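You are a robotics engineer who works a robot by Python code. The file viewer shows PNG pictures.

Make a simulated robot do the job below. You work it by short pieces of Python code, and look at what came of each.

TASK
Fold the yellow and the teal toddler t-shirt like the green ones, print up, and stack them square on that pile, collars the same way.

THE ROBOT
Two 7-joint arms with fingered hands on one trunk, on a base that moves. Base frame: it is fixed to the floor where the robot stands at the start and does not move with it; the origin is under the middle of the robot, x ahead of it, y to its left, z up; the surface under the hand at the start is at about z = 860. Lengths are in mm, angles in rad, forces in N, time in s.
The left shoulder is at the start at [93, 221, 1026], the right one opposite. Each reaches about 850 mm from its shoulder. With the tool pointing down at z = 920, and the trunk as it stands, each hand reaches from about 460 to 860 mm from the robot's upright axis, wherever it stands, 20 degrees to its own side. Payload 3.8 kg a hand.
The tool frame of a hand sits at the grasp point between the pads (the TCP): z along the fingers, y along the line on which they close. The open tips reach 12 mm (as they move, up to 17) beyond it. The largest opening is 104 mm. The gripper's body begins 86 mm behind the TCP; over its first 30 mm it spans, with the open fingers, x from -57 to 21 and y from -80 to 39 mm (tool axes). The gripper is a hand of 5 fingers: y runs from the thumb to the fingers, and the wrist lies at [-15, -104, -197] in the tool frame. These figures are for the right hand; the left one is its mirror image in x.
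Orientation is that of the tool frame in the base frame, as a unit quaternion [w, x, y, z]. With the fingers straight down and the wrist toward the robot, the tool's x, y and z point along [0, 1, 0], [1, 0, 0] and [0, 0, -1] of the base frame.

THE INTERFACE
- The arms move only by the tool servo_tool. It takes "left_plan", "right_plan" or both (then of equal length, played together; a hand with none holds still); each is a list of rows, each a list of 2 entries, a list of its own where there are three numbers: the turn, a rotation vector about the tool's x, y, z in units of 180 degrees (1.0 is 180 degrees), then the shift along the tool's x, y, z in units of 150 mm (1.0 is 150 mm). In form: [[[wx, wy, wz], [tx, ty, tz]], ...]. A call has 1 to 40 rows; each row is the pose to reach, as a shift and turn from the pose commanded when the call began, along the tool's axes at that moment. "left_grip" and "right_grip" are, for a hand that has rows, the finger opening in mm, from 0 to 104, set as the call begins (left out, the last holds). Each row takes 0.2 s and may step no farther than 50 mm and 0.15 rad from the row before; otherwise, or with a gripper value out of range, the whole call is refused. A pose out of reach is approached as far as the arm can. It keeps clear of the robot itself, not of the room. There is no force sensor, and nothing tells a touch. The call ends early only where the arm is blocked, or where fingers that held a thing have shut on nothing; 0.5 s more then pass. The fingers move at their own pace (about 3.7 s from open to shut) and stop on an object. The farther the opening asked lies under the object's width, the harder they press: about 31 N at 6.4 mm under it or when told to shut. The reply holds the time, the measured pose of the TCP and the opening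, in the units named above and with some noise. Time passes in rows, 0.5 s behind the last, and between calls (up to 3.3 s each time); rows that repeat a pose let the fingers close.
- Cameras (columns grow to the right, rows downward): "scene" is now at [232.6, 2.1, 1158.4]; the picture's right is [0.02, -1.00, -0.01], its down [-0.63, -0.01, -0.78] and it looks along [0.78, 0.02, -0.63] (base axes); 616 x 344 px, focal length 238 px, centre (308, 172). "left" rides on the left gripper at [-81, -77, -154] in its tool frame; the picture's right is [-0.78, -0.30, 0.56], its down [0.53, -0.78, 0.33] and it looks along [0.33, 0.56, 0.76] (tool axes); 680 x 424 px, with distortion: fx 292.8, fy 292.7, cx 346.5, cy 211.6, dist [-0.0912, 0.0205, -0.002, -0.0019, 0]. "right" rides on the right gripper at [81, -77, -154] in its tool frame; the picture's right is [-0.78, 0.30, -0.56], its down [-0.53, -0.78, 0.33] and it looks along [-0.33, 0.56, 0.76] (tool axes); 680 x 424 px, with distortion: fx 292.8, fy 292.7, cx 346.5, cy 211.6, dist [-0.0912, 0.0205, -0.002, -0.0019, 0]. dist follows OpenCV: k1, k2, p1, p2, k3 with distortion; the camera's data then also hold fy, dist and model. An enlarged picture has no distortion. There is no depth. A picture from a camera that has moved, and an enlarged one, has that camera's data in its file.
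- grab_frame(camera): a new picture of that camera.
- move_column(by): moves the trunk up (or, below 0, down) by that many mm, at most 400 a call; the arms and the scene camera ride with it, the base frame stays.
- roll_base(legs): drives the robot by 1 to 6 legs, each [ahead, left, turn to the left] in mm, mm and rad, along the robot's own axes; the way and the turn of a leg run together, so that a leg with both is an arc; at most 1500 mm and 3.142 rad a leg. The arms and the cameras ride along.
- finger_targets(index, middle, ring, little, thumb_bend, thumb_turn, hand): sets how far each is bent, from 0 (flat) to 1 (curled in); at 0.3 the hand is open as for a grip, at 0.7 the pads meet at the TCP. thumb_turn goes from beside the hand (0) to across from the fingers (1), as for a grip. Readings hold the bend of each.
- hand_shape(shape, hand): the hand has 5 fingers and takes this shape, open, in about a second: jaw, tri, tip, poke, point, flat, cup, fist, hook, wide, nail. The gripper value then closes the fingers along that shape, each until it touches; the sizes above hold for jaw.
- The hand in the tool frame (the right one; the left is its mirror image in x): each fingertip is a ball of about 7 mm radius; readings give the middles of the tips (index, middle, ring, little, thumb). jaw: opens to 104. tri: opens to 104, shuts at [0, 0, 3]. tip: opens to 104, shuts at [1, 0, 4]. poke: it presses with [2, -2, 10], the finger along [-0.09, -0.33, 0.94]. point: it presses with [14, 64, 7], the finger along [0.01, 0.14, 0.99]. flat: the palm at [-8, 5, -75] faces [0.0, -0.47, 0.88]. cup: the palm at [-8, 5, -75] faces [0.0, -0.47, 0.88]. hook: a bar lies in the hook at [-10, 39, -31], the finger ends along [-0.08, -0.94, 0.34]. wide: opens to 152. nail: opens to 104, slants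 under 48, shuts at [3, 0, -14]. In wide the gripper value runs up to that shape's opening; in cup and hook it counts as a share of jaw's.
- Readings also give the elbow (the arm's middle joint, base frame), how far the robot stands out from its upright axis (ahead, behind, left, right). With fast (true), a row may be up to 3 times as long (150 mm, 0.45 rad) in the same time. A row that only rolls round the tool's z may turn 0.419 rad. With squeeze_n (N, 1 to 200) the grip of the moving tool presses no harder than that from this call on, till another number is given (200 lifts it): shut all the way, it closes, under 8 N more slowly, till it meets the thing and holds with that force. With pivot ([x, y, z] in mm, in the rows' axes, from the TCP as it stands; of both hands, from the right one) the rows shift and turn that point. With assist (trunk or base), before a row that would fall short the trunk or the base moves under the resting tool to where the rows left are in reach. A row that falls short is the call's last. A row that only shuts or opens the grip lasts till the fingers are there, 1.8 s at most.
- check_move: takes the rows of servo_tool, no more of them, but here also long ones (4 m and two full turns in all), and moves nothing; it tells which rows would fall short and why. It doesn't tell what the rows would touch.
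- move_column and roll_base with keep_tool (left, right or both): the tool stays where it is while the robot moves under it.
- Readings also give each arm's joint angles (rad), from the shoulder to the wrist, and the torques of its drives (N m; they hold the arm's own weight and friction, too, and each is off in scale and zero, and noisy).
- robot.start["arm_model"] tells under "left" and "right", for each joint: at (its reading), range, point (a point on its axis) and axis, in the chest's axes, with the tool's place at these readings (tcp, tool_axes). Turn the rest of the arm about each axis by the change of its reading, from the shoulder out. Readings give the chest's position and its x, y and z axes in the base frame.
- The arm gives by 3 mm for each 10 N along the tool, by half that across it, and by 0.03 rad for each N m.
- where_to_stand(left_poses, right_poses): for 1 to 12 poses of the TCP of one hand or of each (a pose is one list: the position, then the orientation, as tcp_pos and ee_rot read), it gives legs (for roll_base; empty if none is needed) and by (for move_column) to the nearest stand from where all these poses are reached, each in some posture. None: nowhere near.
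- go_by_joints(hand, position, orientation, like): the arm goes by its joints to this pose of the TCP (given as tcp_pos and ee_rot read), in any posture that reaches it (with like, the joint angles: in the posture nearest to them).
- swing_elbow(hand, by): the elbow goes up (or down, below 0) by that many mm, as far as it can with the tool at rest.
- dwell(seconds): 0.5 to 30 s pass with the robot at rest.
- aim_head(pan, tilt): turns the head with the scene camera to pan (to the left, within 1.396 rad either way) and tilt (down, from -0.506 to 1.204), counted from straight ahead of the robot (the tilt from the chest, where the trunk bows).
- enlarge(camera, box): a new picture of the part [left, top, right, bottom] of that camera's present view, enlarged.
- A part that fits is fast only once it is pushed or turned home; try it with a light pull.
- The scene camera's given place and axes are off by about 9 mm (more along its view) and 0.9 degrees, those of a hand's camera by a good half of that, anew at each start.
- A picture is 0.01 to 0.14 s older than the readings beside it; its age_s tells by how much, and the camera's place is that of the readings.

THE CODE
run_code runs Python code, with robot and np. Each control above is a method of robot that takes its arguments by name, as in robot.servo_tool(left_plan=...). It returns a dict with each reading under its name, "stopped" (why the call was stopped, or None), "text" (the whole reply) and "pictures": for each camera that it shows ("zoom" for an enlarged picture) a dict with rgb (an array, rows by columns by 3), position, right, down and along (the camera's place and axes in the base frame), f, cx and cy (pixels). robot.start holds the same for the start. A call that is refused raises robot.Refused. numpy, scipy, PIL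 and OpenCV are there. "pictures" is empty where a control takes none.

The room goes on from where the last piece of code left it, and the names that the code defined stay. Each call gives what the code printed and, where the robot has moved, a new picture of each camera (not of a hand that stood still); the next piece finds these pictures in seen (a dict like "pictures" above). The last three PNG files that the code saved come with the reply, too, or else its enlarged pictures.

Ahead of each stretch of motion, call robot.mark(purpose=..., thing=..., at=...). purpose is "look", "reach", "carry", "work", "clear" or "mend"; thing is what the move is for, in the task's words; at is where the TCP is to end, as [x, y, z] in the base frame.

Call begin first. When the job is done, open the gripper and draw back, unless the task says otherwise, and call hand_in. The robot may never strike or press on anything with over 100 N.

Request:
begin()

```text
The code runs in /workdir/runs/start0.
clock: 0.0
left_tcp_pos: [403.2, 339.4, 1183.3]
left_ee_rot: [0.0, 0.704, 0.71, 0.002]
left_finger_gap: 103.7
left_shape: jaw
left_bend: [0.3, 0.3, 0.3, 0.3, 0.3, 0.97]
left_fingertips: [[-5.4, 58.2, 2.4], [10.4, 58.7, 3.5], [28.4, 60.2, -0.3], [44.1, 56.8, -19.0], [0.5, -59.1, 2.6]]
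left_joint angles: [0.611, 2.049, 0.539, 1.81, 2.04, -1.616, 0.461]
left_joint torques: [4.83, 8.24, 5.37, -4.36, -0.31, 0.73, -0.01]
left_elbow: [71.0, 473.1, 1174.0]
right_tcp_pos: [505.9, -78.5, 1127.7]
right_ee_rot: [-0.004, 0.707, 0.708, 0.0]
right_finger_gap: 103.7
right_shape: jaw
right_bend: [0.3, 0.3, 0.3, 0.3, 0.3, 0.97]
right_fingertips: [[6.1, 58.1, 2.8], [-10.4, 58.5, 4.1], [-28.1, 59.7, -0.2], [-43.4, 56.9, -19.0], [0.0, -59.5, 2.2]]
right_joint angles: [2.52, 0.632, -1.431, 1.724, -1.534, 1.71, -2.042]
right_joint torques: [11.94, 0.92, 9.07, -2.98, -0.75, -0.32, 0.03]
right_elbow: [291.1, -370.1, 1183.1]
trunk travel left (down, up): [-120.0, 337.0]
robot x, y, heading: [1.3, -2.0, -0.003]
stands out: [580.0, 330.0, 550.0, 440.0]
chest position: [54.5, 0.0, 1036.9]
chest axes: [[0.9566, -0.0001, -0.2914], [0.0, 1.0, -0.0001], [0.2914, 0.0001, 0.9566]]
head pan, tilt: [0.019, 0.38]
at 0 s; pictures: scene, right, left
```

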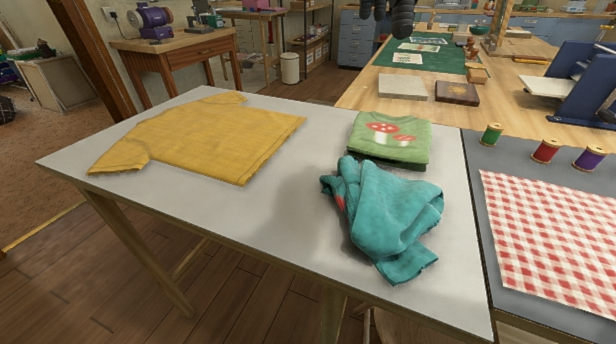

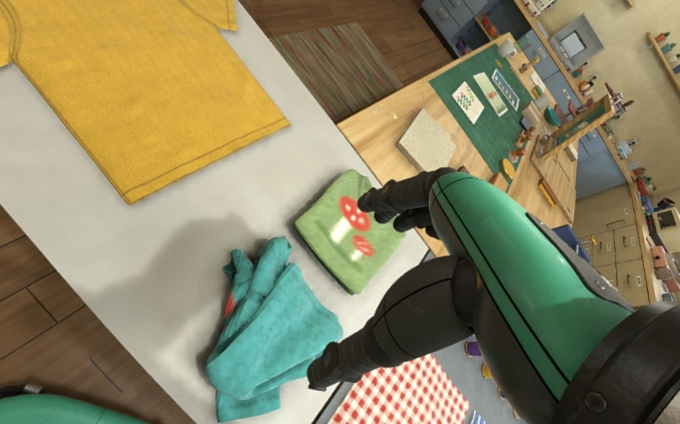

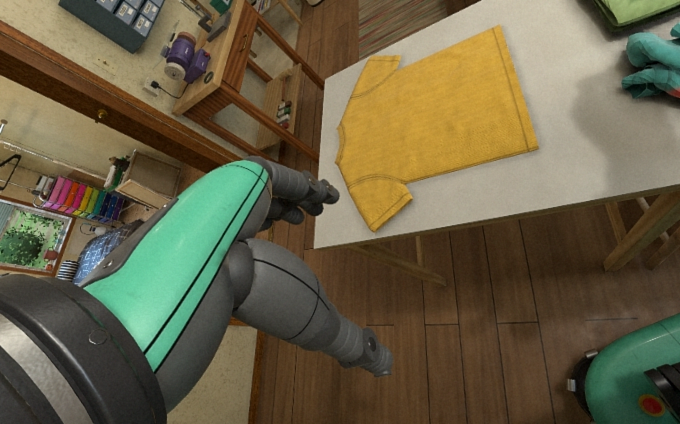

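```python
import numpy as np, cv2, json
from PIL import Image
S=robot.start
print(S.keys())
for k,v in S['pictures'].items():
    print(k,{a:(b if a!='rgb' else b.shape) for a,b in v.items()})
print(json.dumps(S['arm_model'],default=lambda o:o.tolist() if hasattr(o,'tolist') else str(o)))
z1=robot.enlarge(camera='scene',box=[320,90,470,190])
z2=robot.enlarge(camera='scene',box=[70,70,320,210])
z3=robot.enlarge(camera='scene',box=[290,140,480,300])
print(z1['text'])
```

```text
dict_keys(['stopped', 'text', 'clock', 'left_tcp_pos', 'left_ee_rot', 'left_finger_gap', 'left_shape', 'left_bend', 'left_fingertips', 'left_joint angles', 'left_joint torques', 'left_elbow', 'right_tcp_pos', 'right_ee_rot', 'right_finger_gap', 'right_shape', 'right_bend', 'right_fingertips', 'right_joint angles', 'right_joint torques', 'right_elbow', 'trunk travel left (down, up)', 'robot x, y, heading', 'stands out', 'chest position', 'chest axes', 'head pan, tilt', 'pictures', 'arm_model'])
scene {'position': array([ 232.6,    2.1, 1158.4]), 'right': array([ 0.0183, -0.9998, -0.0055]), 'down': array([-0.6251, -0.0072, -0.7805]), 'along': array([ 0.7803,  0.0178, -0.6251]), 'f': 238.0, 'cx': 308.0, 'cy': 172.0, 'age_s': 0.031, 'rgb': (344, 616, 3)}
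right {'position': array([ 430. ,    1.5, 1283. ]), 'right': array([ 0.299 , -0.7787,  0.5516]), 'down': array([-0.7788, -0.5332, -0.3305]), 'along': array([ 0.5515, -0.3307, -0.7658]), 'f': 292.8, 'cx': 346.5, 'cy': 211.6, 'fy': 292.7, 'dist': array([-0.0912,  0.0205, -0.002 , -0.0019,  0.    ]), 'model': 'radial', 'age_s': 0.051, 'rgb': (424, 680, 3)}
left {'position': array([ 326.4,  257.4, 1337.4]), 'right': array([-0.2878, -0.7778, -0.5588]), 'down': array([-0.7799,  0.5289, -0.3346]), 'along': array([ 0.5558,  0.3395, -0.7589]), 'f': 292.8, 'cx': 346.5, 'cy': 211.6, 'fy': 292.7, 'dist': array([-0.0912,  0.0205, -0.002 , -0.0019,  0.    ]), 'model': 'radial', 'age_s': 0.024, 'rgb': (424, 680, 3)}
{"left": {"at": [0.61087, 2.04971, 0.53983, 1.80991, 2.04012, -1.6167, 0.46147], "range": [[-1.15192, 2.96706], [-0.40143, 2.56563], [-2.56563, 2.56563], [0.03491, 2.51327], [-2.86234, 2.86234], [-2.00713, 2.00713], [-3.00197, 3.00197]], "point": [[39.6, 152.0, 0.2], [39.6, 221.0, 0.2], [16.5, 298.8, 33.3], [-24.5, 473.2, 136.0], [22.5, 450.8, 231.8], [132.0, 352.6, 399.5], [176.6, 353.0, 367.3]], "axis": [[0.0, -1.0, -0.0001], [0.819, 0.0, 0.5737], [0.2644, -0.8875, -0.3774], [0.8578, 0.3953, -0.3287], [-0.491, 0.4404, -0.7517], [-0.2521, -0.8977, -0.3613], [-0.8106, -0.0081, 0.5856]], "slides": [false, false, false, false, false, false, false], "tcp": [290.1, 339.2, 241.8], "tool_axes": [[-0.0097, 1.0, 0.0004], [0.9555, 0.0091, 0.2949], [0.2949, 0.0032, -0.9555]]}, "right": {"at": [2.52113, 0.63233, -1.43187, 1.72456, -1.53362, 1.70972, -2.04238], "range": [[-1.15192, 2.96706], [-0.40143, 2.56563], [-2.56563, 2.56563], [0.03491, 2.51327], [-2.86234, 2.86234], [-2.00713, 2.00713], [-3.00197, 3.00197]], "point": [[39.7, -152.2, 0.2], [39.7, -221.2, 0.2], [80.7, -272.9, 57.7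], [183.3, -370.1, 208.3], [214.1, -291.4, 277.2], [248.2, -95.2, 377.5], [292.5, -94.8, 344.9]], "axis": [[0.0, -1.0, -0.0001], [0.8138, 0.0001, -0.5812], [0.4689, -0.591, 0.6564], [-0.8535, -0.1118, 0.509], [0.1529, 0.88, 0.4497], [-0.5295, 0.4572, -0.7145], [0.8052, 0.0058, -0.593]], "slides": [false, false, false, false, false, false, false], "tcp": [404.7, -78.8, 218.5], "tool_axes": [[-0.0028, 1.0, 0.006], [0.9582, 0.0009, 0.2862], [0.2862, 0.0066, -0.9582]]}}
3.44 times; it has an f, cx and cy of its own
at 0 s; pictures: 002_zoom.png, 003_zoom.png, 004_zoom.png
```

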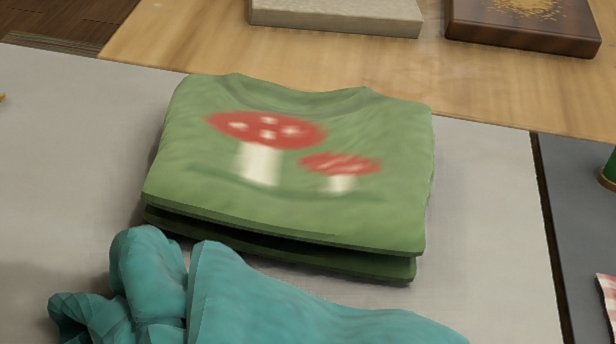

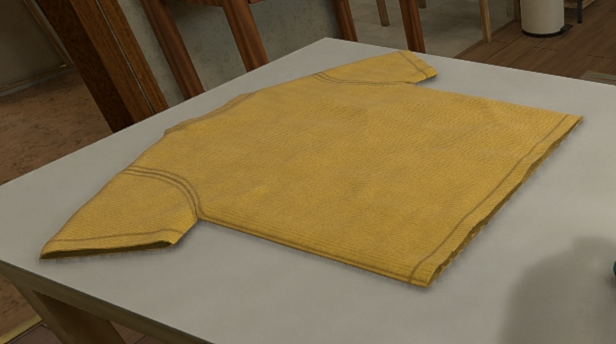

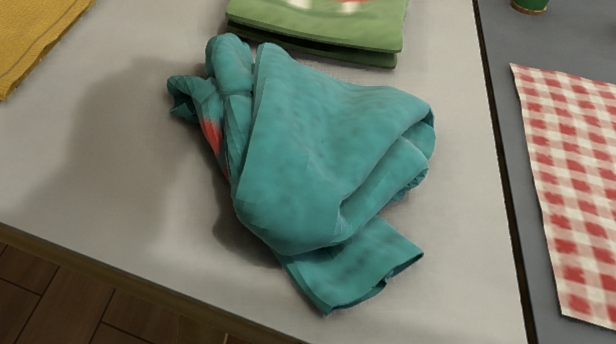

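```python
def ray(p,u,v):
    if 'dist' in p and p['dist'] is not None and np.any(p['dist']):
        K=np.array([[p['f'],0,p['cx']],[0,p.get('fy',p['f']),p['cy']],[0,0,1.]])
        x,y=cv2.undistortPoints(np.array([[[u,v]]],float),K,np.array(p['dist'],float))[0,0]
    else:
        x=(u-p['cx'])/p['f']; y=(v-p['cy'])/p.get('fy',p['f'])
    d=np.array(p['along'])+x*np.array(p['right'])+y*np.array(p['down'])
    return np.array(p['position'],float),d/np.linalg.norm(d)
def onz(p,u,v,z=860):
    o,d=ray(p,u,v); return o+d*(z-o[2])/d[2]
def proj(p,P):
    P=np.asarray(P,float); q=P-np.array(p['position'])
    zz=q@np.array(p['along']); x=(q@np.array(p['right']))/zz; y=(q@np.array(p['down']))/zz
    if 'dist' in p and p['dist'] is not None and np.any(p['dist']):
        k1,k2,p1,p2,k3=p['dist']; r2=x*x+y*y
        c=1+k1*r2+k2*r2*r2+k3*r2**3
        x,y=x*c+2*p1*x*y+p2*(r2+2*x*x), y*c+p1*(r2+2*y*y)+2*p2*x*y
    u=x*p['f']+p['cx']; v=y*p.get('fy',p['f'])+p['cy']
    u=np.where(zz>1,u,-1e4)
    return np.stack([u,v],-1)
def tri(obs):
    A=np.zeros((3,3));b=np.zeros(3); rs=[]
    for p,u,v in obs:
        o,d=ray(p,u,v); M=np.eye(3)-np.outer(d,d); A+=M;b+=M@o; rs.append((o,M))
    P=np.linalg.solve(A,b)
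    return P,[round(float(np.linalg.norm(M@(P-o))),1) for o,M in rs]
def ortho(p,x0,x1,y0,y1,z=860,s=1.0,grid=50,name=None):
    xs=np.arange(x1,x0,-1/s); ys=np.arange(y1,y0,-1/s)
    X,Y=np.meshgrid(xs,ys,indexing='ij')
    uv=proj(p,np.stack([X,Y,np.full_like(X,z)],-1)).astype(np.float32)
    im=cv2.remap(np.ascontiguousarray(p['rgb']),uv[...,0],uv[...,1],cv2.INTER_CUBIC)
    if grid:
        ov=im.copy()
        for x in np.arange(np.ceil(x0/grid)*grid,x1,grid):
            r=int(round((x1-x)*s)); cv2.line(ov,(0,r),(im.shape[1],r),(255,255,255),1)
        for y in np.arange(np.ceil(y0/grid)*grid,y1,grid):
            c=int(round((y1-y)*s)); cv2.line(ov,(c,0),(c,im.shape[0]),(255,255,255),1)
        im=cv2.addWeighted(im,0.7,ov,0.3,0)
        for x in np.arange(np.ceil(x0/grid)*grid,x1,grid):
            r=int(round((x1-x)*s)); cv2.putText(im,str(int(x)),(2,r-2),0,0.38,(255,0,255),1)
        for y in np.arange(np.ceil(y0/grid)*grid,y1,grid):
            c=int(round((y1-y)*s)); cv2.putText(im,str(int(y)),(c+1,12),0,0.36,(255,0,255),1)
    if name: Image.fromarray(im).save(name)
    return im
P0=S['pictures']
print(tri([(P0['scene'],243,186),(P0['right'],130,204),(P0['left'],539,149)]))
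print(tri([(P0['scene'],306,117),(P0['right'],290,124),(P0['left'],500,25)]))
print(tri([(P0['scene'],35,161),(P0['left'],314,248)]))
print(tri([(P0['scene'],202,85),(P0['left'],325,79)]))
for k in P0: ortho(P0[k],200,1100,-400,900,name='o_'+k+'.png',s=0.9)
```

```text
(array([554.42144707, 116.7268198 , 866.08646311]), [11.6, 14.9, 6.2])
(array([824.99303851,   7.57876504, 872.70360914]), [12.4, 17.0, 6.7])
(array([624.0431308 , 566.62222085, 876.45946033]), [8.2, 8.2])
(array([1068.29569177,  384.57787331,  883.27132944]), [8.1, 8.1])
at 0 s; pictures: o_scene.png, o_right.png, o_left.png
```

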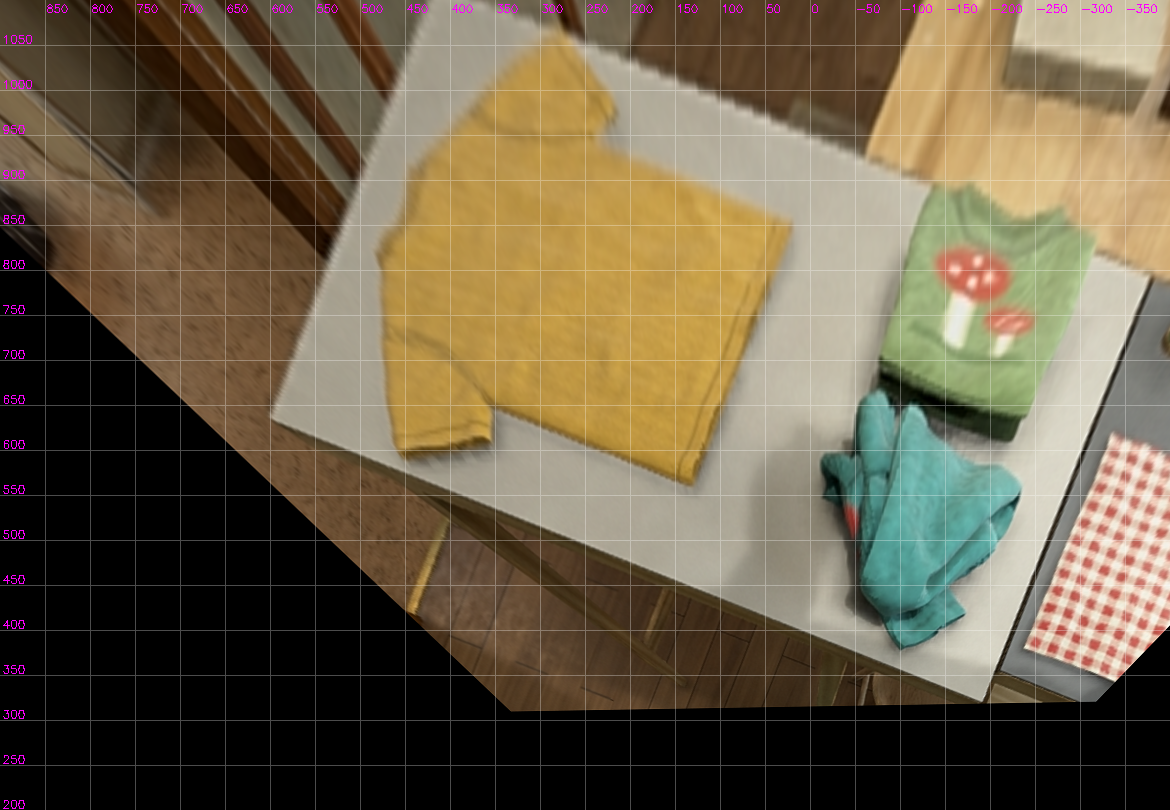

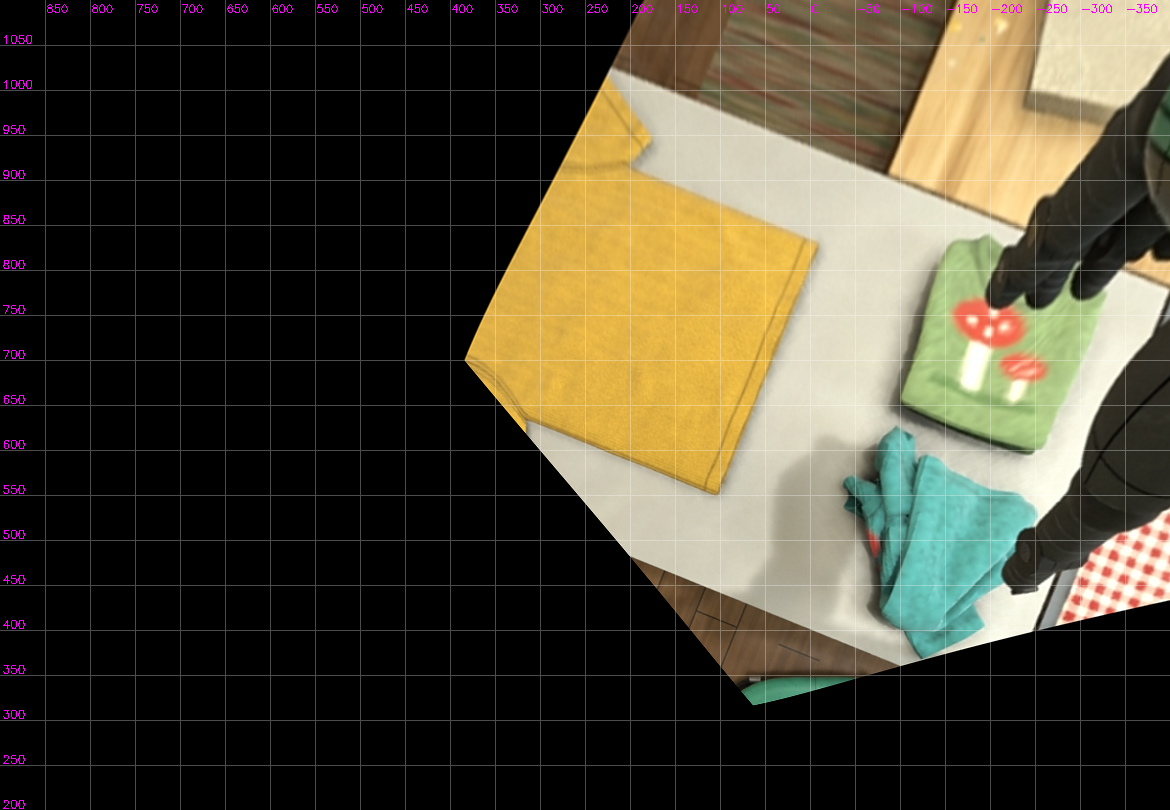

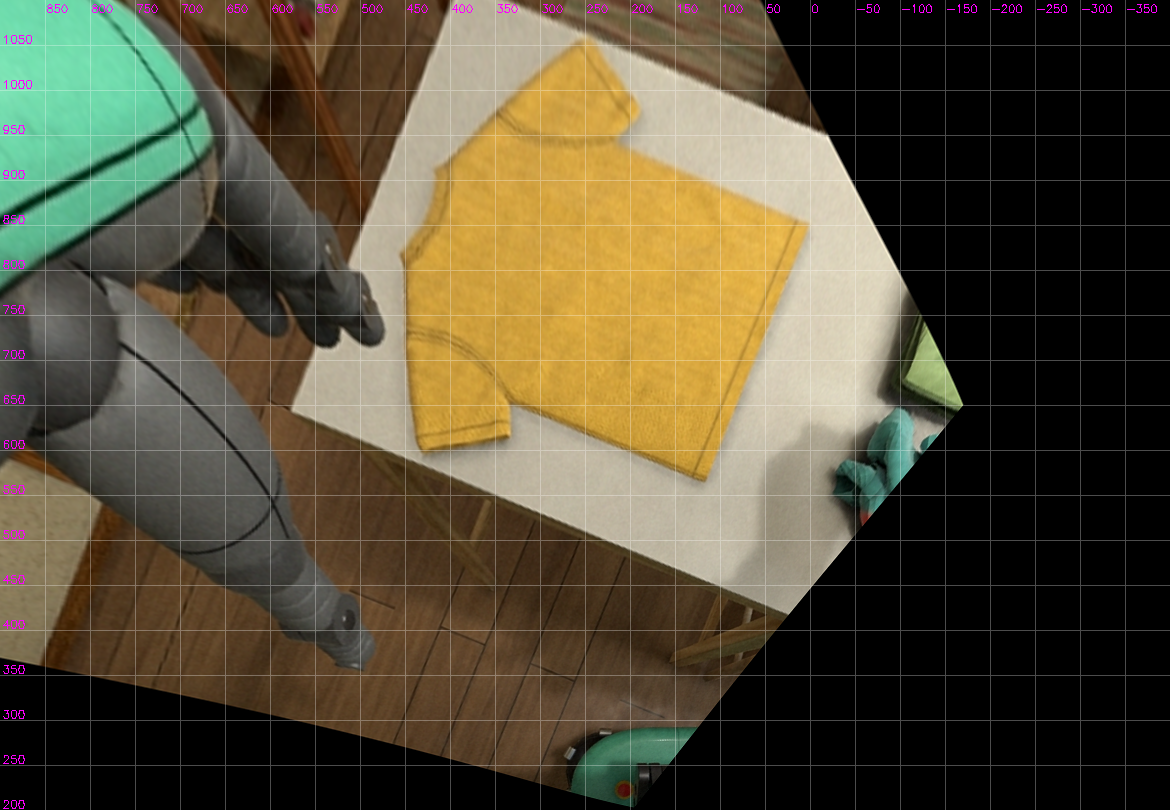

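```python
z1=robot.enlarge(camera='right',box=[280,160,420,300])
z2=robot.enlarge(camera='right',box=[180,225,380,424])
z3=robot.enlarge(camera='left',box=[590,0,680,110])
```

```text
at 0 s; pictures: 005_zoom.png, 006_zoom.png, 007_zoom.png
```

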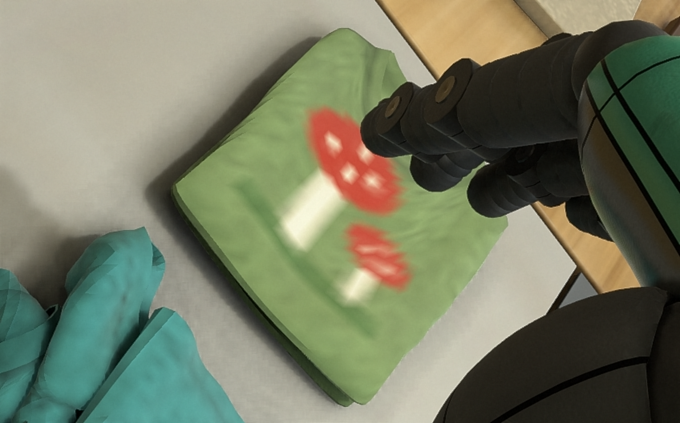

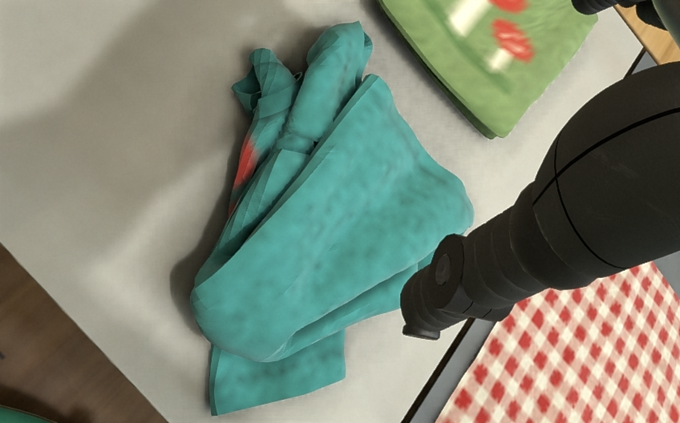

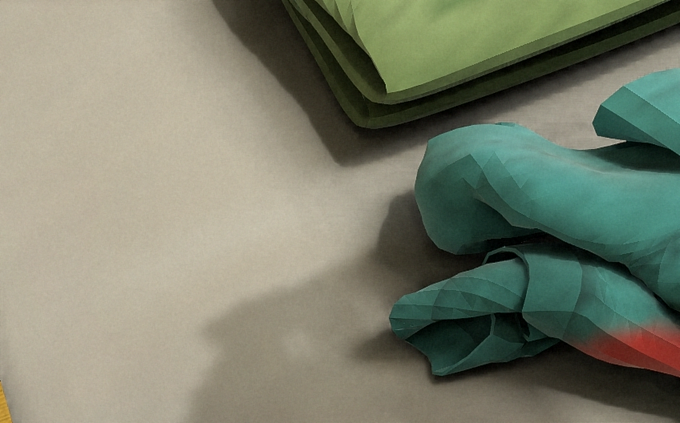

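```python
import os
os.makedirs('pics',exist_ok=True)
def zoom(cam,box):
    return robot.enlarge(camera=cam,box=box)['pictures']['zoom']
def tiles(cam,nx,ny):
    H,W=(344,616) if cam=='scene' else (424,680)
    out=[]
    for j in range(ny):
        for i in range(nx):
            out.append(zoom(cam,[int(i*W/nx),int(j*H/ny),int((i+1)*W/nx),int((j+1)*H/ny)]))
    return out
T0={c:tiles(c,3,3) for c in ['scene','left','right']}
print({a:(b if a!='rgb' else b.shape) for a,b in T0['left'][0].items()})
print({a:(b if a!='rgb' else b.shape) for a,b in T0['scene'][0].items()})
def orthom(ps,x0,x1,y0,y1,z=860,s=1.0,ang=0.0,org=(0,0)):
    xs=np.arange(x1,x0,-1/s); ys=np.arange(y1,y0,-1/s)
    A,L=np.meshgrid(xs,ys,indexing='ij')
    X=org[0]+A*np.cos(ang)-L*np.sin(ang); Y=org[1]+A*np.sin(ang)+L*np.cos(ang)
    P=np.stack([X,Y,np.full_like(X,z)],-1)
    im=np.zeros(X.shape+(3,),np.uint8); best=np.full(X.shape,0.0)
    for p in ps:
        uv=proj(p,P).astype(np.float32); H,W=p['rgb'].shape[:2]
        m=np.minimum(np.minimum(uv[...,0],W-1-uv[...,0]),np.minimum(uv[...,1],H-1-uv[...,1]))
        sc=np.where(m>0,p['f']+np.minimum(m,100)*0.5,0)
        t=cv2.remap(np.ascontiguousarray(p['rgb']),uv[...,0],uv[...,1],cv2.INTER_LINEAR)
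        k=sc>best; im[k]=t[k]; best[k]=sc[k]
    return im
for c in T0:
    Image.fromarray(orthom(T0[c]+[P0[c]],300,1200,-450,650,s=1.0)).save('m_'+c+'.png')
```

```text
{'position': array([ 326.4,  257.4, 1337.4]), 'right': array([-0.2878, -0.7778, -0.5588]), 'down': array([-0.7799,  0.5289, -0.3346]), 'along': array([ 0.5558,  0.3395, -0.7589]), 'f': 771.0, 'cx': 1002.7, 'cy': 611.4, 'age_s': 0.024, 'rgb': (423, 680, 3)}
{'position': array([ 232.6,    2.1, 1158.4]), 'right': array([ 0.0183, -0.9998, -0.0055]), 'down': array([-0.6251, -0.0072, -0.7805]), 'along': array([ 0.7803,  0.0178, -0.6251]), 'f': 715.2, 'cx': 925.5, 'cy': 516.8, 'age_s': 0.031, 'rgb': (344, 616, 3)}
at 0 s; pictures: m_scene.png, m_left.png, m_right.png
```

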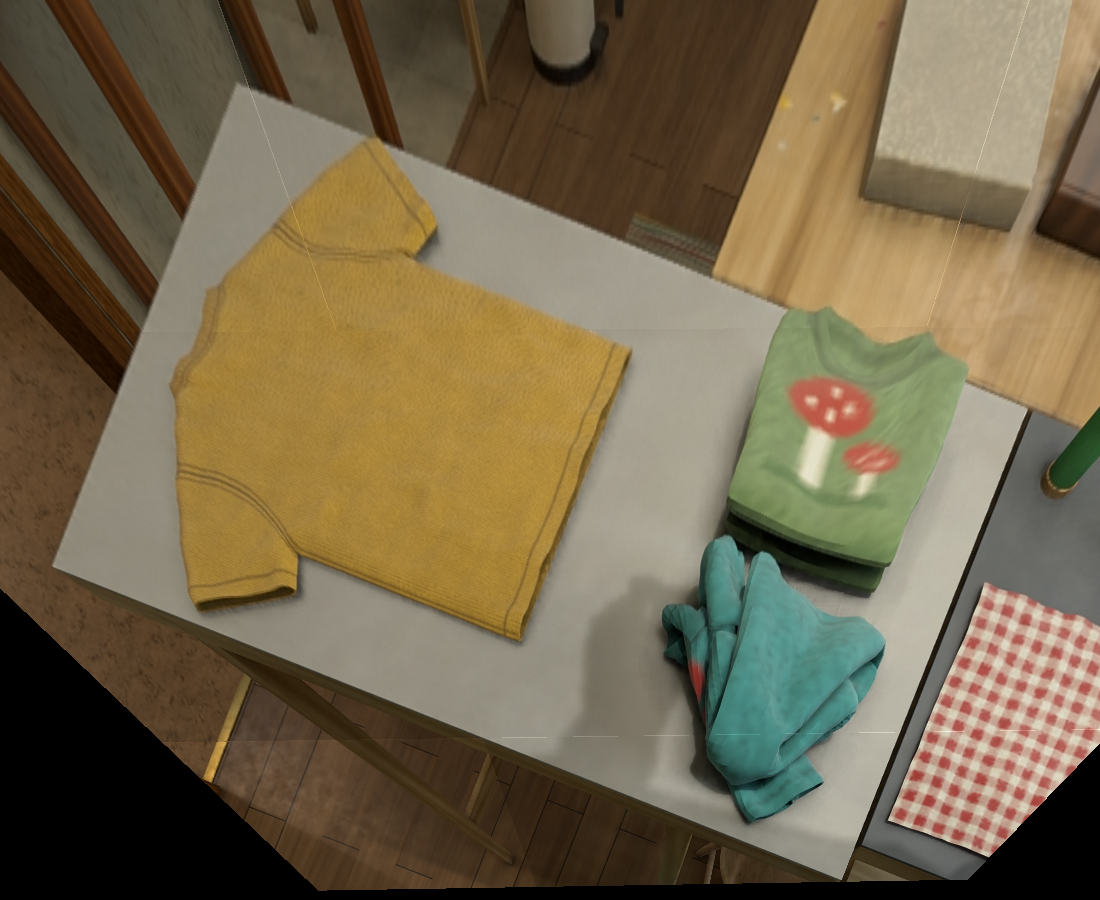

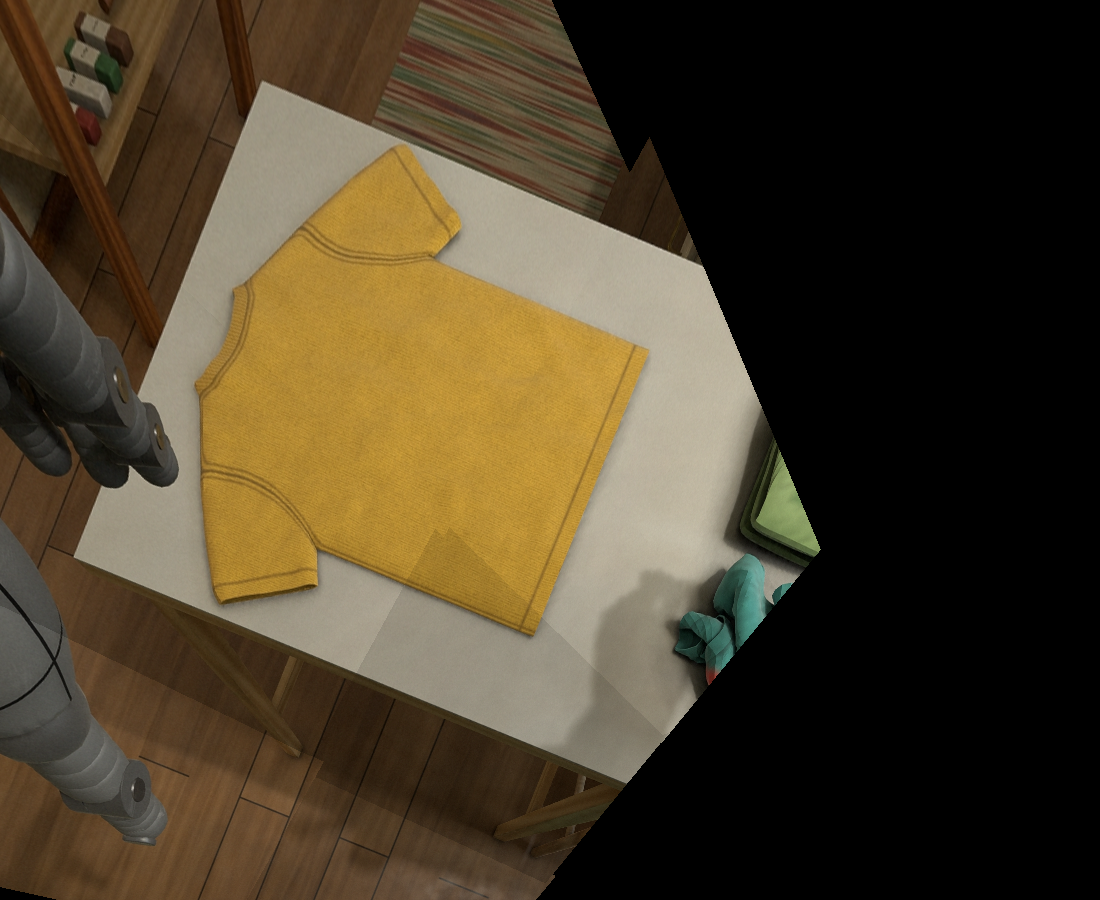

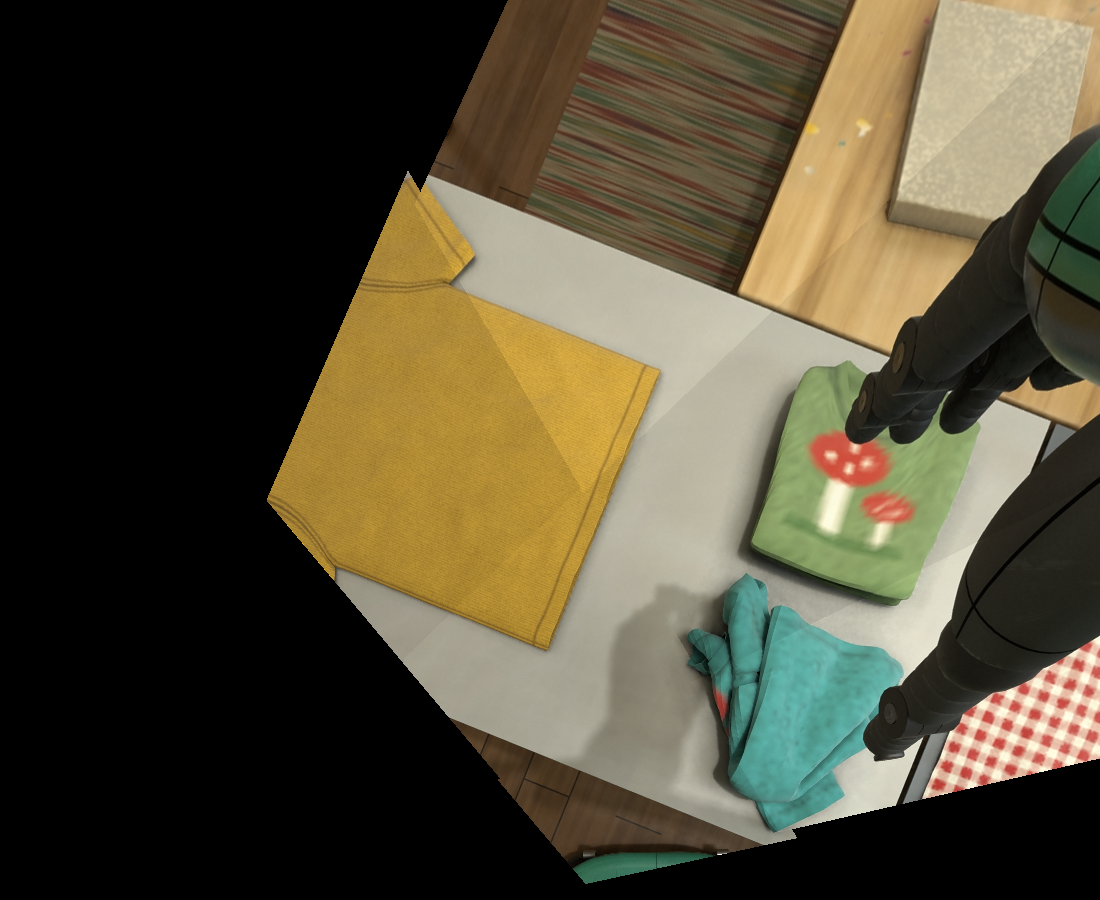

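```python
from scipy.spatial.transform import Rotation as Rot, Slerp
from scipy.optimize import least_squares
C={'hemN':{'scene':(521,638),'left':(532,633),'right':(548,649)},
'hemF':{'scene':(632,349),'left':(649,348),'right':(660,370)},
'uaF':{'scene':(416,259),'left':(437,258),'right':(450,284)},
'uaN':{'scene':(300,552),'left':(319,547),'right':(336,567)},
'cFl':{'scene':(438,226),'left':(461,225),'right':(475,257)},
'cFt':{'scene':(376,138),'left':(404,144)},
'cNt':{'scene':(196,603),'left':(221,599)},
'cNl':{'scene':(297,586),'left':(318,583)},
'colN':{'scene':(171,384),'left':(195,385)},
'colF':{'scene':(208,289),'left':(234,290)},
'tNL':{'scene':(53,566),'left':(74,556)},
'tFL':{'scene':(238,84),'left':(262,81)},
'wood':{'scene':(713,274),'right':(737,292)},
'tFR':{'scene':(1028,409),'right':(1051,423)},
's1':{'scene':(786,103),'right':(812,129)},
's2':{'scene':(782,146),'right':(809,170)},
's3':{'scene':(838,101),'right':(864,127)}}
def Rcam(p): 
    M=np.stack([p['right'],p['down'],p['along']],1); U,_,V=np.linalg.svd(M); return U@V
obs=[] # (point name, cam, dir in camera frame)
for n,d in C.items():
    for c,(u,v) in d.items():
        w=np.array([1200-v,650-u,860.])-P0[c]['position']; w=Rcam(P0[c]).T@w
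        obs.append((n,c,w/np.linalg.norm(w)))
# sift
sift=cv2.SIFT_create(contrastThreshold=0.02)
def feats(ps):
    D=[];W=[]
    for p in ps:
        k,d=sift.detectAndCompute(cv2.cvtColor(p['rgb'],cv2.COLOR_RGB2GRAY),None)
        if d is None: continue
        uv=np.array([q.pt for q in k])+0.5
        w=np.c_[(uv[:,0]-p['cx'])/p['f'],(uv[:,1]-p['cy'])/p['f'],np.ones(len(uv))]
        W.append(w/np.linalg.norm(w,axis=1,keepdims=True));D.append(d)
    return np.vstack(W),np.vstack(D)
F={c:feats(T0[c]) for c in T0}
def match(Fa,pa,Fb,pb,tol=0.04,ratio=0.72):
    m=cv2.BFMatcher().knnMatch(Fa[1],Fb[1],k=2); out=[]
    b=pb['position']-pa['position']; b=b/np.linalg.norm(b)
    Ra,Rb=Rcam(pa),Rcam(pb)
    for x,y in m:
        if x.distance<ratio*y.distance:
            wa=Ra@Fa[0][x.queryIdx]; wb=Rb@Fb[0][x.trainIdx]
            n=np.cross(b,wa); n/=np.linalg.norm(n)
            if abs(n@wb)<tol:
                t=np.linalg.lstsq(np.c_[wa,-wb],pb['position']-pa['position'],rcond=None)[0]
                if t.min()>250 and t.max()<9000: out.append((Fa[0][x.queryIdx],Fb[0][x.trainIdx]))
    return out
M={(a,b):match(F[a],P0[a],F[b],P0[b]) for a,b in [('scene','left'),('scene','right'),('left','right')]}
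print({k:len(v) for k,v in M.items()})
cams=['scene','left','right']; names=list(C)
def camE(c,e): 
    R=Rcam(P0[c]); return P0[c]['position']+R@e[:3], R@Rot.from_rotvec(e[3:]).as_matrix()
def res(x):
    E={c:camE(c,x[6*i:6*i+6]) for i,c in enumerate(cams)}; zt=x[18]; Pp=x[19:].reshape(-1,3); r=[]
    for i,c in enumerate(cams):
        sp=np.array([4,4,7.]) if c=='scene' else np.array([3.5,3.5,4.5]); sr=0.009 if c=='scene' else 0.007
        r+=list(x[6*i:6*i+3]/sp)+list(x[6*i+3:6*i+6]/sr)
    r.append((zt-860)/5)
    for n,c,w in obs:
        o,R=E[c]; q=R.T@(Pp[names.index(n)]-o); q/=np.linalg.norm(q); r+=list(np.cross(q,w)/0.002)
    for i,n in enumerate(names):
        if n[0]=='t': r.append((Pp[i,2]-zt)/0.5)
        elif n[0] in 'hu c': r.append((Pp[i,2]-zt-(8 if n[:2] in('cF','cN') else 5))/2.5)
    for (a,b),ms in M.items():
        if not ms: continue
        wa=np.array([m[0] for m in ms])@E[a][1].T; wb=np.array([m[1] for m in ms])@E[b][1].T
        bb=E[b][0]-E[a][0]; n=np.cross(bb,wa); n/=np.linalg.norm(n,axis=1,keepdims=True)
        e=(n*wb).sum(1)/0.0015; r+=list(np.sign(e)*np.sqrt(2*np.log1p(e*e/2)))
    return np.array(r)
x0=np.r_[np.zeros(18),860,np.array([[1200-list(C[n].values())[0][1],650-list(C[n].values())[0][0],862.] for n in names]).ravel()]
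sol=least_squares(res,x0,x_scale=np.r_[np.tile([1,1,1,.002,.002,.002],3),np.ones(len(x0)-18)])
np.set_printoptions(precision=3,suppress=True,linewidth=160)
print(sol.cost,len(sol.fun),sol.x[:18].reshape(3,6),sol.x[18])
PT=dict(zip(names,sol.x[19:].reshape(-1,3)))
for n in names: print(n,PT[n].round(1))
Image.fromarray(np.hstack([ortho(P0['left'],-500,1700,-500,1600,z=0,s=0.35,grid=200),ortho(P0['scene'],-500,1700,-500,1600,z=0,s=0.35,grid=200)])).save('floor.png')
```

```text
{('scene', 'left'): 54, ('scene', 'right'): 25, ('left', 'right'): 48}
76.3019603501726 276 [[ 7.823  0.017  1.314 -0.004  0.012  0.004]
 [ 2.521  1.928 -3.316 -0.005  0.006  0.001]
 [-4.55  -6.667 -2.534  0.006 -0.003  0.007]] 859.8205203169371
hemN [556.8 114.  862.7]
hemF [834.9   1.1 864.5]
uaF [922.3 210.4 864.8]
uaN [639.5 325.9 864.8]
cFl [949.3 186.5 866.6]
cFt [1028.1  243.   868.2]
cNt [587.3 422.  868.1]
cNl [603.9 326.9 867.2]
colN [800.1 447.5 864.6]
colF [891.2 409.3 865.1]
tNL [634.1 571.3 859.9]
tFL [1101.8  383.3  859.8]
wood [916.3 -78.1 860.4]
tFR [ 782.2 -391.   859.9]
s1 [1077.2 -152.2  862.7]
s2 [1035.4 -148.4  862.9]
s3 [1077.  -203.2  863.6]
at 0 s; pictures: floor.png
```

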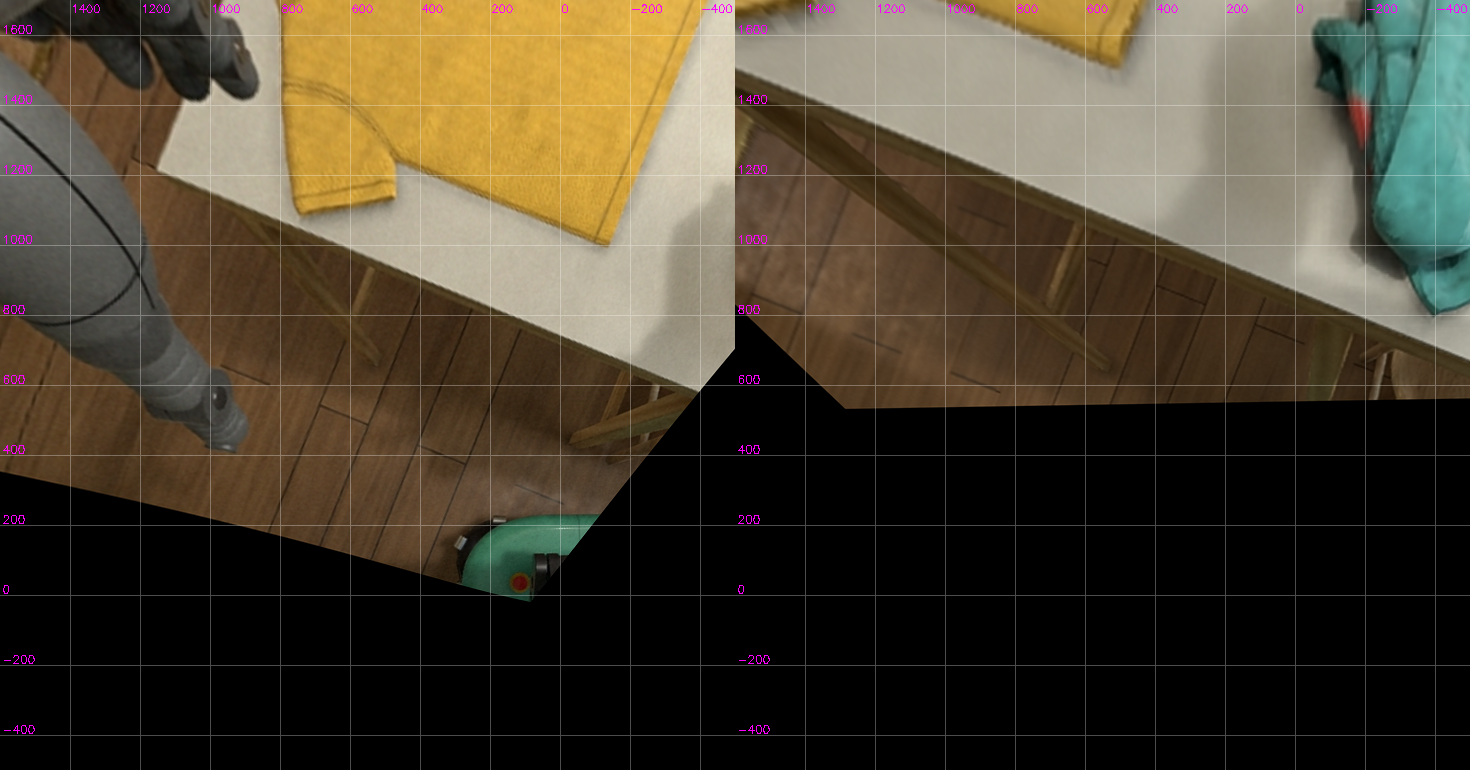

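```python
CE={c:sol.x[6*i:6*i+6].copy() for i,c in enumerate(cams)}
def fix(p,c):
    q=dict(p); R=Rcam(p); e=CE[c]
    q['position']=np.array(p['position'])+R@e[:3]; R=R@Rot.from_rotvec(e[3:]).as_matrix()
    q['right'],q['down'],q['along']=R[:,0],R[:,1],R[:,2]; return q
TA=-0.3875; TO=np.array([317.4,-204.6,0.])
def Rz(a): return Rot.from_rotvec([0,0,a]).as_matrix()
def T2B(p): return TO+Rz(TA)@np.asarray(p,float)
def B2T(p): return Rz(-TA)@(np.asarray(p,float)-TO)
for n in names: print(n,B2T(PT[n]).round(1))
AM=S['arm_model']
def fk(side,q,chest):
    m=AM[side]; R=np.eye(3); t=np.zeros(3); pts=[];axs=[]
    for i in range(7):
        p=np.array(m['point'][i]); a=np.array(m['axis'][i]); a=a/np.linalg.norm(a)
        pts.append(R@p+t); axs.append(R@a)
        Ri=Rot.from_rotvec(a*(q[i]-m['at'][i])).as_matrix()
        t=t+R@(p-Ri@p); R=R@Ri
    cp,cR=chest
    return cp+cR@(R@np.array(m['tcp'])+t), cR@R@np.array(m['tool_axes']).T, np.array(pts)@cR.T+cp, np.array(axs)@cR.T
def chest_of(r): return np.array(r['chest position']),np.array(r['chest axes']).T
def q2R(q): return Rot.from_quat([q[1],q[2],q[3],q[0]]).as_matrix()
def R2q(R): q=Rot.from_matrix(R).as_quat(); return [q[3],q[0],q[1],q[2]]
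for s in ['left','right']:
    p,R,pts,ax=fk(s,S[s+'_joint angles'],chest_of(S)); print(p,S[s+'_tcp_pos'],np.abs(R-q2R(S[s+'_ee_rot'])).max()); print(pts)
def ik(side,p,R,chest,q0,it=60):
    q=np.array(q0,float); rg=np.array(AM[side]['range']); lo=rg[:,0]+0.05; hi=rg[:,1]-0.05
    for k in range(it):
        pp,RR,pts,ax=fk(side,q,chest)
        e=np.r_[(p-pp)/300,Rot.from_matrix(R@RR.T).as_rotvec()]
        if np.linalg.norm(e)<1e-3: break
        J=np.vstack([np.cross(ax,pp-pts).T/300,ax.T])
        for _ in range(3):
            dq=J.T@np.linalg.solve(J@J.T+1e-3*np.eye(6),e)
            bad=((q<=lo)&(dq<0))|((q>=hi)&(dq>0))
            if not bad.any(): break
            J[:,bad]=0
        dq*=min(1,0.4/np.abs(dq).max()); q=np.clip(q+dq,lo,hi)
    return q,np.linalg.norm(e[:3])*300,np.linalg.norm(e[3:]),pts
R0=np.array([[0,1,0],[1,0,0],[0,0,-1.]]).T
def ori(yaw=0,tilt=0,roll=0):
    # table frame; yaw: direction of tool y from +a (deg); tilt>0: fingers point toward tool +y ; roll about tool y
    return Rz(np.radians(yaw))@R0@Rot.from_rotvec([-np.radians(tilt),0,0]).as_matrix()@Rot.from_rotvec([0,np.radians(roll),0]).as_matrix()
print(ori(0,30))
cp,cR=chest_of(S)
for dz in [0,100,200,300]:
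  ch=(cp+[0,0,dz],cR)
  for yaw,tilt in [(0,0),(0,-25),(0,25),(-45,0),(-90,0),(-135,0),(45,0),(180,0)]:
    row=''
    for x in range(300,1001,50):
        q,ep,er,pts=ik('left',np.array([x,130,872.]),ori(yaw,tilt),ch,S['left_joint angles'])
        row+= ' %4.1f'%q[5] if ep<2 and er<0.02 else '    .'
    print(dz,'%4d %3d'%(yaw,tilt),row)
```

```text
hemN [101.3 385.4 862.7]
hemF [401.4 386.  864.5]
uaF [403.3 612.8 864.8]
uaN [ 97.7 612.9 864.8]
cFl [437.3 600.8 866.6]
cFt [488.8 683.  868.2]
cNt [ 13.2 682.1 868.1]
cNl [ 64.4 600.3 867.2]
colN [200.5 786.1 864.6]
colF [299.3 785.2 865.1]
tNL [ -0.  838.  859.9]
tFL [504.1 840.7 859.8]
wood [506.7 343.4 860.4]
tFR [500.8   3.  859.9]
s1 [683.6 335.6 862.7]
s2 [643.5 323.3 862.9]
s3 [702.8 288.3 863.6]
[ 402.669  339.32  1183.404] [403.2, 339.4, 1183.3] 0.000888360769445548
[[  92.44   151.996 1025.537]
 [  92.44   220.996 1025.53 ]
 [  80.     298.83  1063.863]
 [  70.748  473.331 1173.903]
 [ 143.676  450.999 1251.821]
 [ 297.383  352.913 1380.317]
 [ 330.666  353.265 1336.519]]
[ 505.439  -78.716 1127.907] [505.9, -78.5, 1127.7] 0.0014793519733899713
[[  92.535 -152.204 1025.538]
 [  92.535 -221.204 1025.545]
 [ 148.574 -272.879 1068.554]
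 [ 290.743 -370.017 1182.608]
 [ 340.3   -291.341 1239.559]
 [ 402.152  -95.18  1325.651]
 [ 435.009  -94.77  1281.541]]
[[ 0.     0.866  0.5  ]
 [ 1.     0.     0.   ]
 [ 0.     0.5   -0.866]]
0    0   0     .    .    . -0.8 -0.8 -0.8 -0.9 -1.0    .    .    .    .    .    .    .
0    0 -25     . -1.0 -1.0 -1.0 -1.1 -1.2    .    .    .    .    .    .    .    .    .
0    0  25     .    .    .    .    . -1.0 -1.0 -0.9 -0.8 -0.8    .    .    .    .    .
0  -45   0     .    .    . -0.5 -0.5 -0.6 -0.6 -0.7 -0.9    .    .    .    .    .    .
0  -90   0     . -1.4 -0.8 -0.8 -0.9 -1.0 -1.1    .    .    .    .    .    .    .    .
0 -135   0  -1.8 -1.2 -1.2 -1.3 -1.4    .    .    .    .    .    .    .    .    .    .
0   45   0     .    . -1.6 -1.6 -1.7 -1.8    .    .    .    .    .    .    .    .    .
0  180   0     .    .    .    .    .    .    .    .    .    .    .    .    .    .    .
100    0   0     .    .    . -0.9 -0.9 -0.8 -0.8 -0.9    .    .    .    .    .    .    .
100    0 -25     .    . -0.8 -0.9 -1.0 -1.1    .    .    .    .    .    .    .    .    .
100    0  25     .    .    .    . -1.3 -1.2 -1.1 -1.0 -0.9    .    .    .    .    .    .
100  -45   0     .    .    . -0.4 -0.3 -0.3 -0.4 -0.5    .    .    .    .    .    .    .
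100  -90   0     . -1.4 -1.3 -1.4 -0.7 -0.8 -0.9    .    .    .    .    .    .    .    .
100 -135   0  -1.8 -1.7 -1.8 -1.1 -1.3    .    .    .    .    .    .    .    .    .    .
100   45   0     .    . -1.7 -1.7 -1.7    .    .    .    .    .    .    .    .    .    .
100  180   0     .    .    .    .    .    .    .    .    .    .    .    .    .    .    .
200    0   0     .    . -1.1 -1.0 -0.9 -0.9 -0.8    .    .    .    .    .    .    .    .
200    0 -25     . -0.8 -0.8 -0.8 -0.9    .    .    .    .    .    .    .    .    .    .
200    0  25     .    .    .    .    .    .    .    .    .    .    .    .    .    .    .
200  -45   0     .    . -1.0 -1.0 -1.1 -0.2 -0.2    .    .    .    .    .    .    .    .
200  -90   0  -1.4 -1.4 -1.3 -1.3 -1.3 -0.7    .    .    .    .    .    .    .    .    .
200 -135   0  -1.9 -1.8 -1.7 -1.7    .    .    .    .    .    .    .    .    .    .    .
200   45   0     .    .    .    .    .    .    .    .    .    .    .    .    .    .    .
200  180   0     .    .    .    .    .    .    .    .    .    .    .    .    .    .    .
300    0   0  -1.3 -1.2    .    .    .    .    .    .    .    .    .    .    .    .    .
300    0 -25     .    .    .    .    .    .    .    .    .    .    .    .    .    .    .
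300    0  25  -1.0 -1.0 -1.0 -0.9 -0.9    .    .    .    .    .    .    .    .    .    .
300  -45   0  -0.8 -0.9 -0.8 -0.8 -0.8 -0.9    .    .    .    .    .    .    .    .    .
300  -90   0  -1.4 -1.2 -1.2 -1.2 -1.2 -1.2 -1.3    .    .    .    .    .    .    .    .
300 -135   0  -1.7 -1.7 -1.7 -1.6 -1.6 -1.6    .    .    .    .    .    .    .    .    .
300   45   0     .    .    .    .    .    .    .    .    .    .    .    .    .    .    .
300  180   0     .    .    .    .    .    .    .    .    .    .    .    .    .    .    .
at 0 s; pictures: none, as the robot has not moved
```

```python
import time
def rod(a,t):
    K=np.array([[0,-a[2],a[1]],[a[2],0,-a[0]],[-a[1],a[0],0]])
    return np.eye(3)+np.sin(t)[:,None,None]*K+(1-np.cos(t))[:,None,None]*(K@K)
def fkb(side,Q):
    m=AM[side]; n=len(Q); R=np.tile(np.eye(3),(n,1,1)); t=np.zeros((n,3)); pts=[];axs=[]
    for i in range(7):
        p=np.array(m['point'][i]); a=np.array(m['axis'][i]); a=a/np.linalg.norm(a)
        pts.append(R@p+t); axs.append(R@a); Ri=rod(a,Q[:,i]-m['at'][i])
        t=t+np.einsum('nij,nj->ni',R,p-Ri@p); R=R@Ri
    return R@np.array(m['tcp'])+t, R@np.array(m['tool_axes']).T, np.stack(pts,1), np.stack(axs,1)
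rng=np.random.default_rng(0)
def ikall(side,p,R,chest,n=40,it=40):
    cp,cR=chest; p=cR.T@(p-cp); R=cR.T@R
    rg=np.array(AM[side]['range']); lo=rg[:,0]+0.05; hi=rg[:,1]-0.05
    Q=lo+(hi-lo)*rng.random((n,7))
    for k in range(it):
        pp,RR,pts,ax=fkb(side,Q)
        e=np.c_[(p-pp)/300,Rot.from_matrix(R@RR.transpose(0,2,1)).as_rotvec()]
        J=np.concatenate([np.cross(ax,pp[:,None]-pts)/300,ax],2).transpose(0,2,1)
        for _ in range(2):
            dq=np.einsum('nji,nj->ni',J,np.linalg.solve(J@J.transpose(0,2,1)+1e-3*np.eye(6),e[...,None])[...,0])
            bad=((Q<=lo)&(dq<0))|((Q>=hi)&(dq>0)); J=J*(~bad)[:,None,:]
        dq*=np.minimum(1,0.6/(1e-9+np.abs(dq).max(1)))[:,None]; Q=np.clip(Q+dq,lo,hi)
    ok=np.linalg.norm(e,axis=1)<5e-3
    return Q[ok],(pts[ok]@cR.T+cp)
t0=time.time()
for dz in [0,120,240]:
  ch=(cp+[0,0,dz],cR)
  for yaw,tilt in [(0,0),(0,-25),(0,25),(-45,0),(-90,0),(-135,0),(45,0),(180,0)]:
    row=''
    for x in range(300,1001,50):
        Q,pts=ikall('left',np.array([x,130,872.]),ori(yaw,tilt),ch,n=24,it=30)
        k=(pts[:,3,2]>940)&(pts[:,3,1]>190) if len(Q) else []
        row+= ' %4d'%np.sum(k) if np.sum(k) else '    .'
    print(dz,'%4d %3d'%(yaw,tilt),row)
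print(time.time()-t0)
Q,pts=ikall('left',np.array([800,130,872.]),ori(0,0),(cp,cR)); print(np.c_[Q,pts[:,3]])
```

```text
0    0   0     .    .    .   10    9   10   11    7    3    5    8    .    .    .    .
0    0 -25     .   10   14   14   12    9    7    7    9    .    .    .    .    .    .
0    0  25     .    .    .    .    .    6   11    7    8   10    4    8    .    .    .
0  -45   0     .    .    .    8    8    7    5    8    7    2    .    .    .    .    .
0  -90   0     .    9   10   10   10    8    6    9   12    .    .    .    .    .    .
0 -135   0     8   12    7   10   12    7   12    .    .    .    .    .    .    .    .
0   45   0     .    .   10    7   12    9    4    6    4    5    .    .    .    .    .
0  180   0    10    9   12   12    7    2    .    .    .    .    .    .    .    .    .
120    0   0     .    .    .   13    6   11   10   13    5    8   10    .    .    .    .
120    0 -25     .   11    7   10   10   10    9    5   10    .    .    .    .    .    .
120    0  25     .    .    .    .    5    4    5    4    8    6    7   15    .    .    .
120  -45   0     .    .    .    9    8    7    7   11    7   11    .    .    .    .    .
120  -90   0     .   12   11    9   14   13   17    5    .    .    .    .    .    .    .
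120 -135   0    10   11    9   11    9    6   11    .    .    .    .    .    .    .    .
120   45   0     .    .    5    8   12    5    1    9    3    7    .    .    .    .    .
120  180   0    10    8    4    5    5    8    .    .    .    .    .    .    .    .    .
240    0   0     .    .    6   10    8    6    8    8   11    7    .    .    .    .    .
240    0 -25    12    6   10   13   12    7    9    6    .    .    .    .    .    .    .
240    0  25    10    9    8    6   12    9    6    4    4    8    1    .    .    .    .
240  -45   0     .   12   11   10    9   11   10    5   11    .    .    .    .    .    .
240  -90   0    11   14   13   13   11   11    7    9    .    .    .    .    .    .    .
240 -135   0    12   13   13    7   11    3   11    .    .    .    .    .    .    .    .
240   45   0    13    9   13    5    9    4    8    5    5    .    .    .    .    .    .
240  180   0     6    7    5    7    9    8    .    .    .    .    .    .    .    .    .
4.691155195236206
[[   1.627   -0.22     0.271    0.607   -0.356   -1.268    0.032  377.727  164.875  985.239]
 [   2.195   -0.327    2.495    0.607   -2.368   -0.782   -0.087  367.166  143.997 1094.466]
 [   1.622   -0.201    0.212    0.607   -0.302   -1.274    0.049  378.278  168.608  984.134]
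 [   1.836    0.18    -1.245    0.607    1.026   -1.134    0.439  384.931  245.624 1026.307]
 [   2.058    0.174   -1.953    0.607    1.678   -0.944    0.488  381.578  244.377 1070.352]
 [   1.689    0.077   -0.679    0.607   -2.622    1.246   -2.826  384.506  224.84   996.495]
 [   2.148    0.118   -2.284    0.606   -1.122    0.854   -2.687  378.894  233.229 1088.376]
 [   2.028    0.184   -1.855    0.607    1.583   -0.972    0.49   382.261  246.4   1064.455]
 [   1.625   -0.049   -0.25     0.607    0.124   -1.286    0.19   382.169  199.241  983.758]
 [   1.622   -0.2      0.207    0.607   -0.297   -1.274    0.05   378.322  168.91   984.055]
 [   1.688    0.077   -0.678    0.607    0.519   -1.246    0.316  384.49   224.882  996.343]
 [   1.625   -0.212    0.244    0.607   -0.331   -1.271    0.04   377.977  166.556  984.71 ]
 [   1.688    0.077   -0.678    0.607    0.519   -1.246    0.315  384.489  224.869  996.332]
 [   1.841    0.181   -1.26     0.607    1.039   -1.13     0.441  384.903  245.914 1027.203]
 [   1.82     0.174   -1.191    0.607    0.978   -1.147    0.43   385.019  244.44  1023.035]
 [   1.751    0.136   -0.946    0.607   -2.382    1.2     -2.76   385.09   236.804 1009.237]
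 [   1.628   -0.223    0.281    0.607   -0.365   -1.267    0.029  377.634  164.254  985.448]
 [   1.719    0.11    -0.815    0.607    0.643   -1.224    0.351  384.878  231.513 1002.523]
 [   1.615   -0.117   -0.044    0.607   -0.067   -1.288    0.126  380.555  185.467  982.066]]
at 0 s; pictures: none, as the robot has not moved
```

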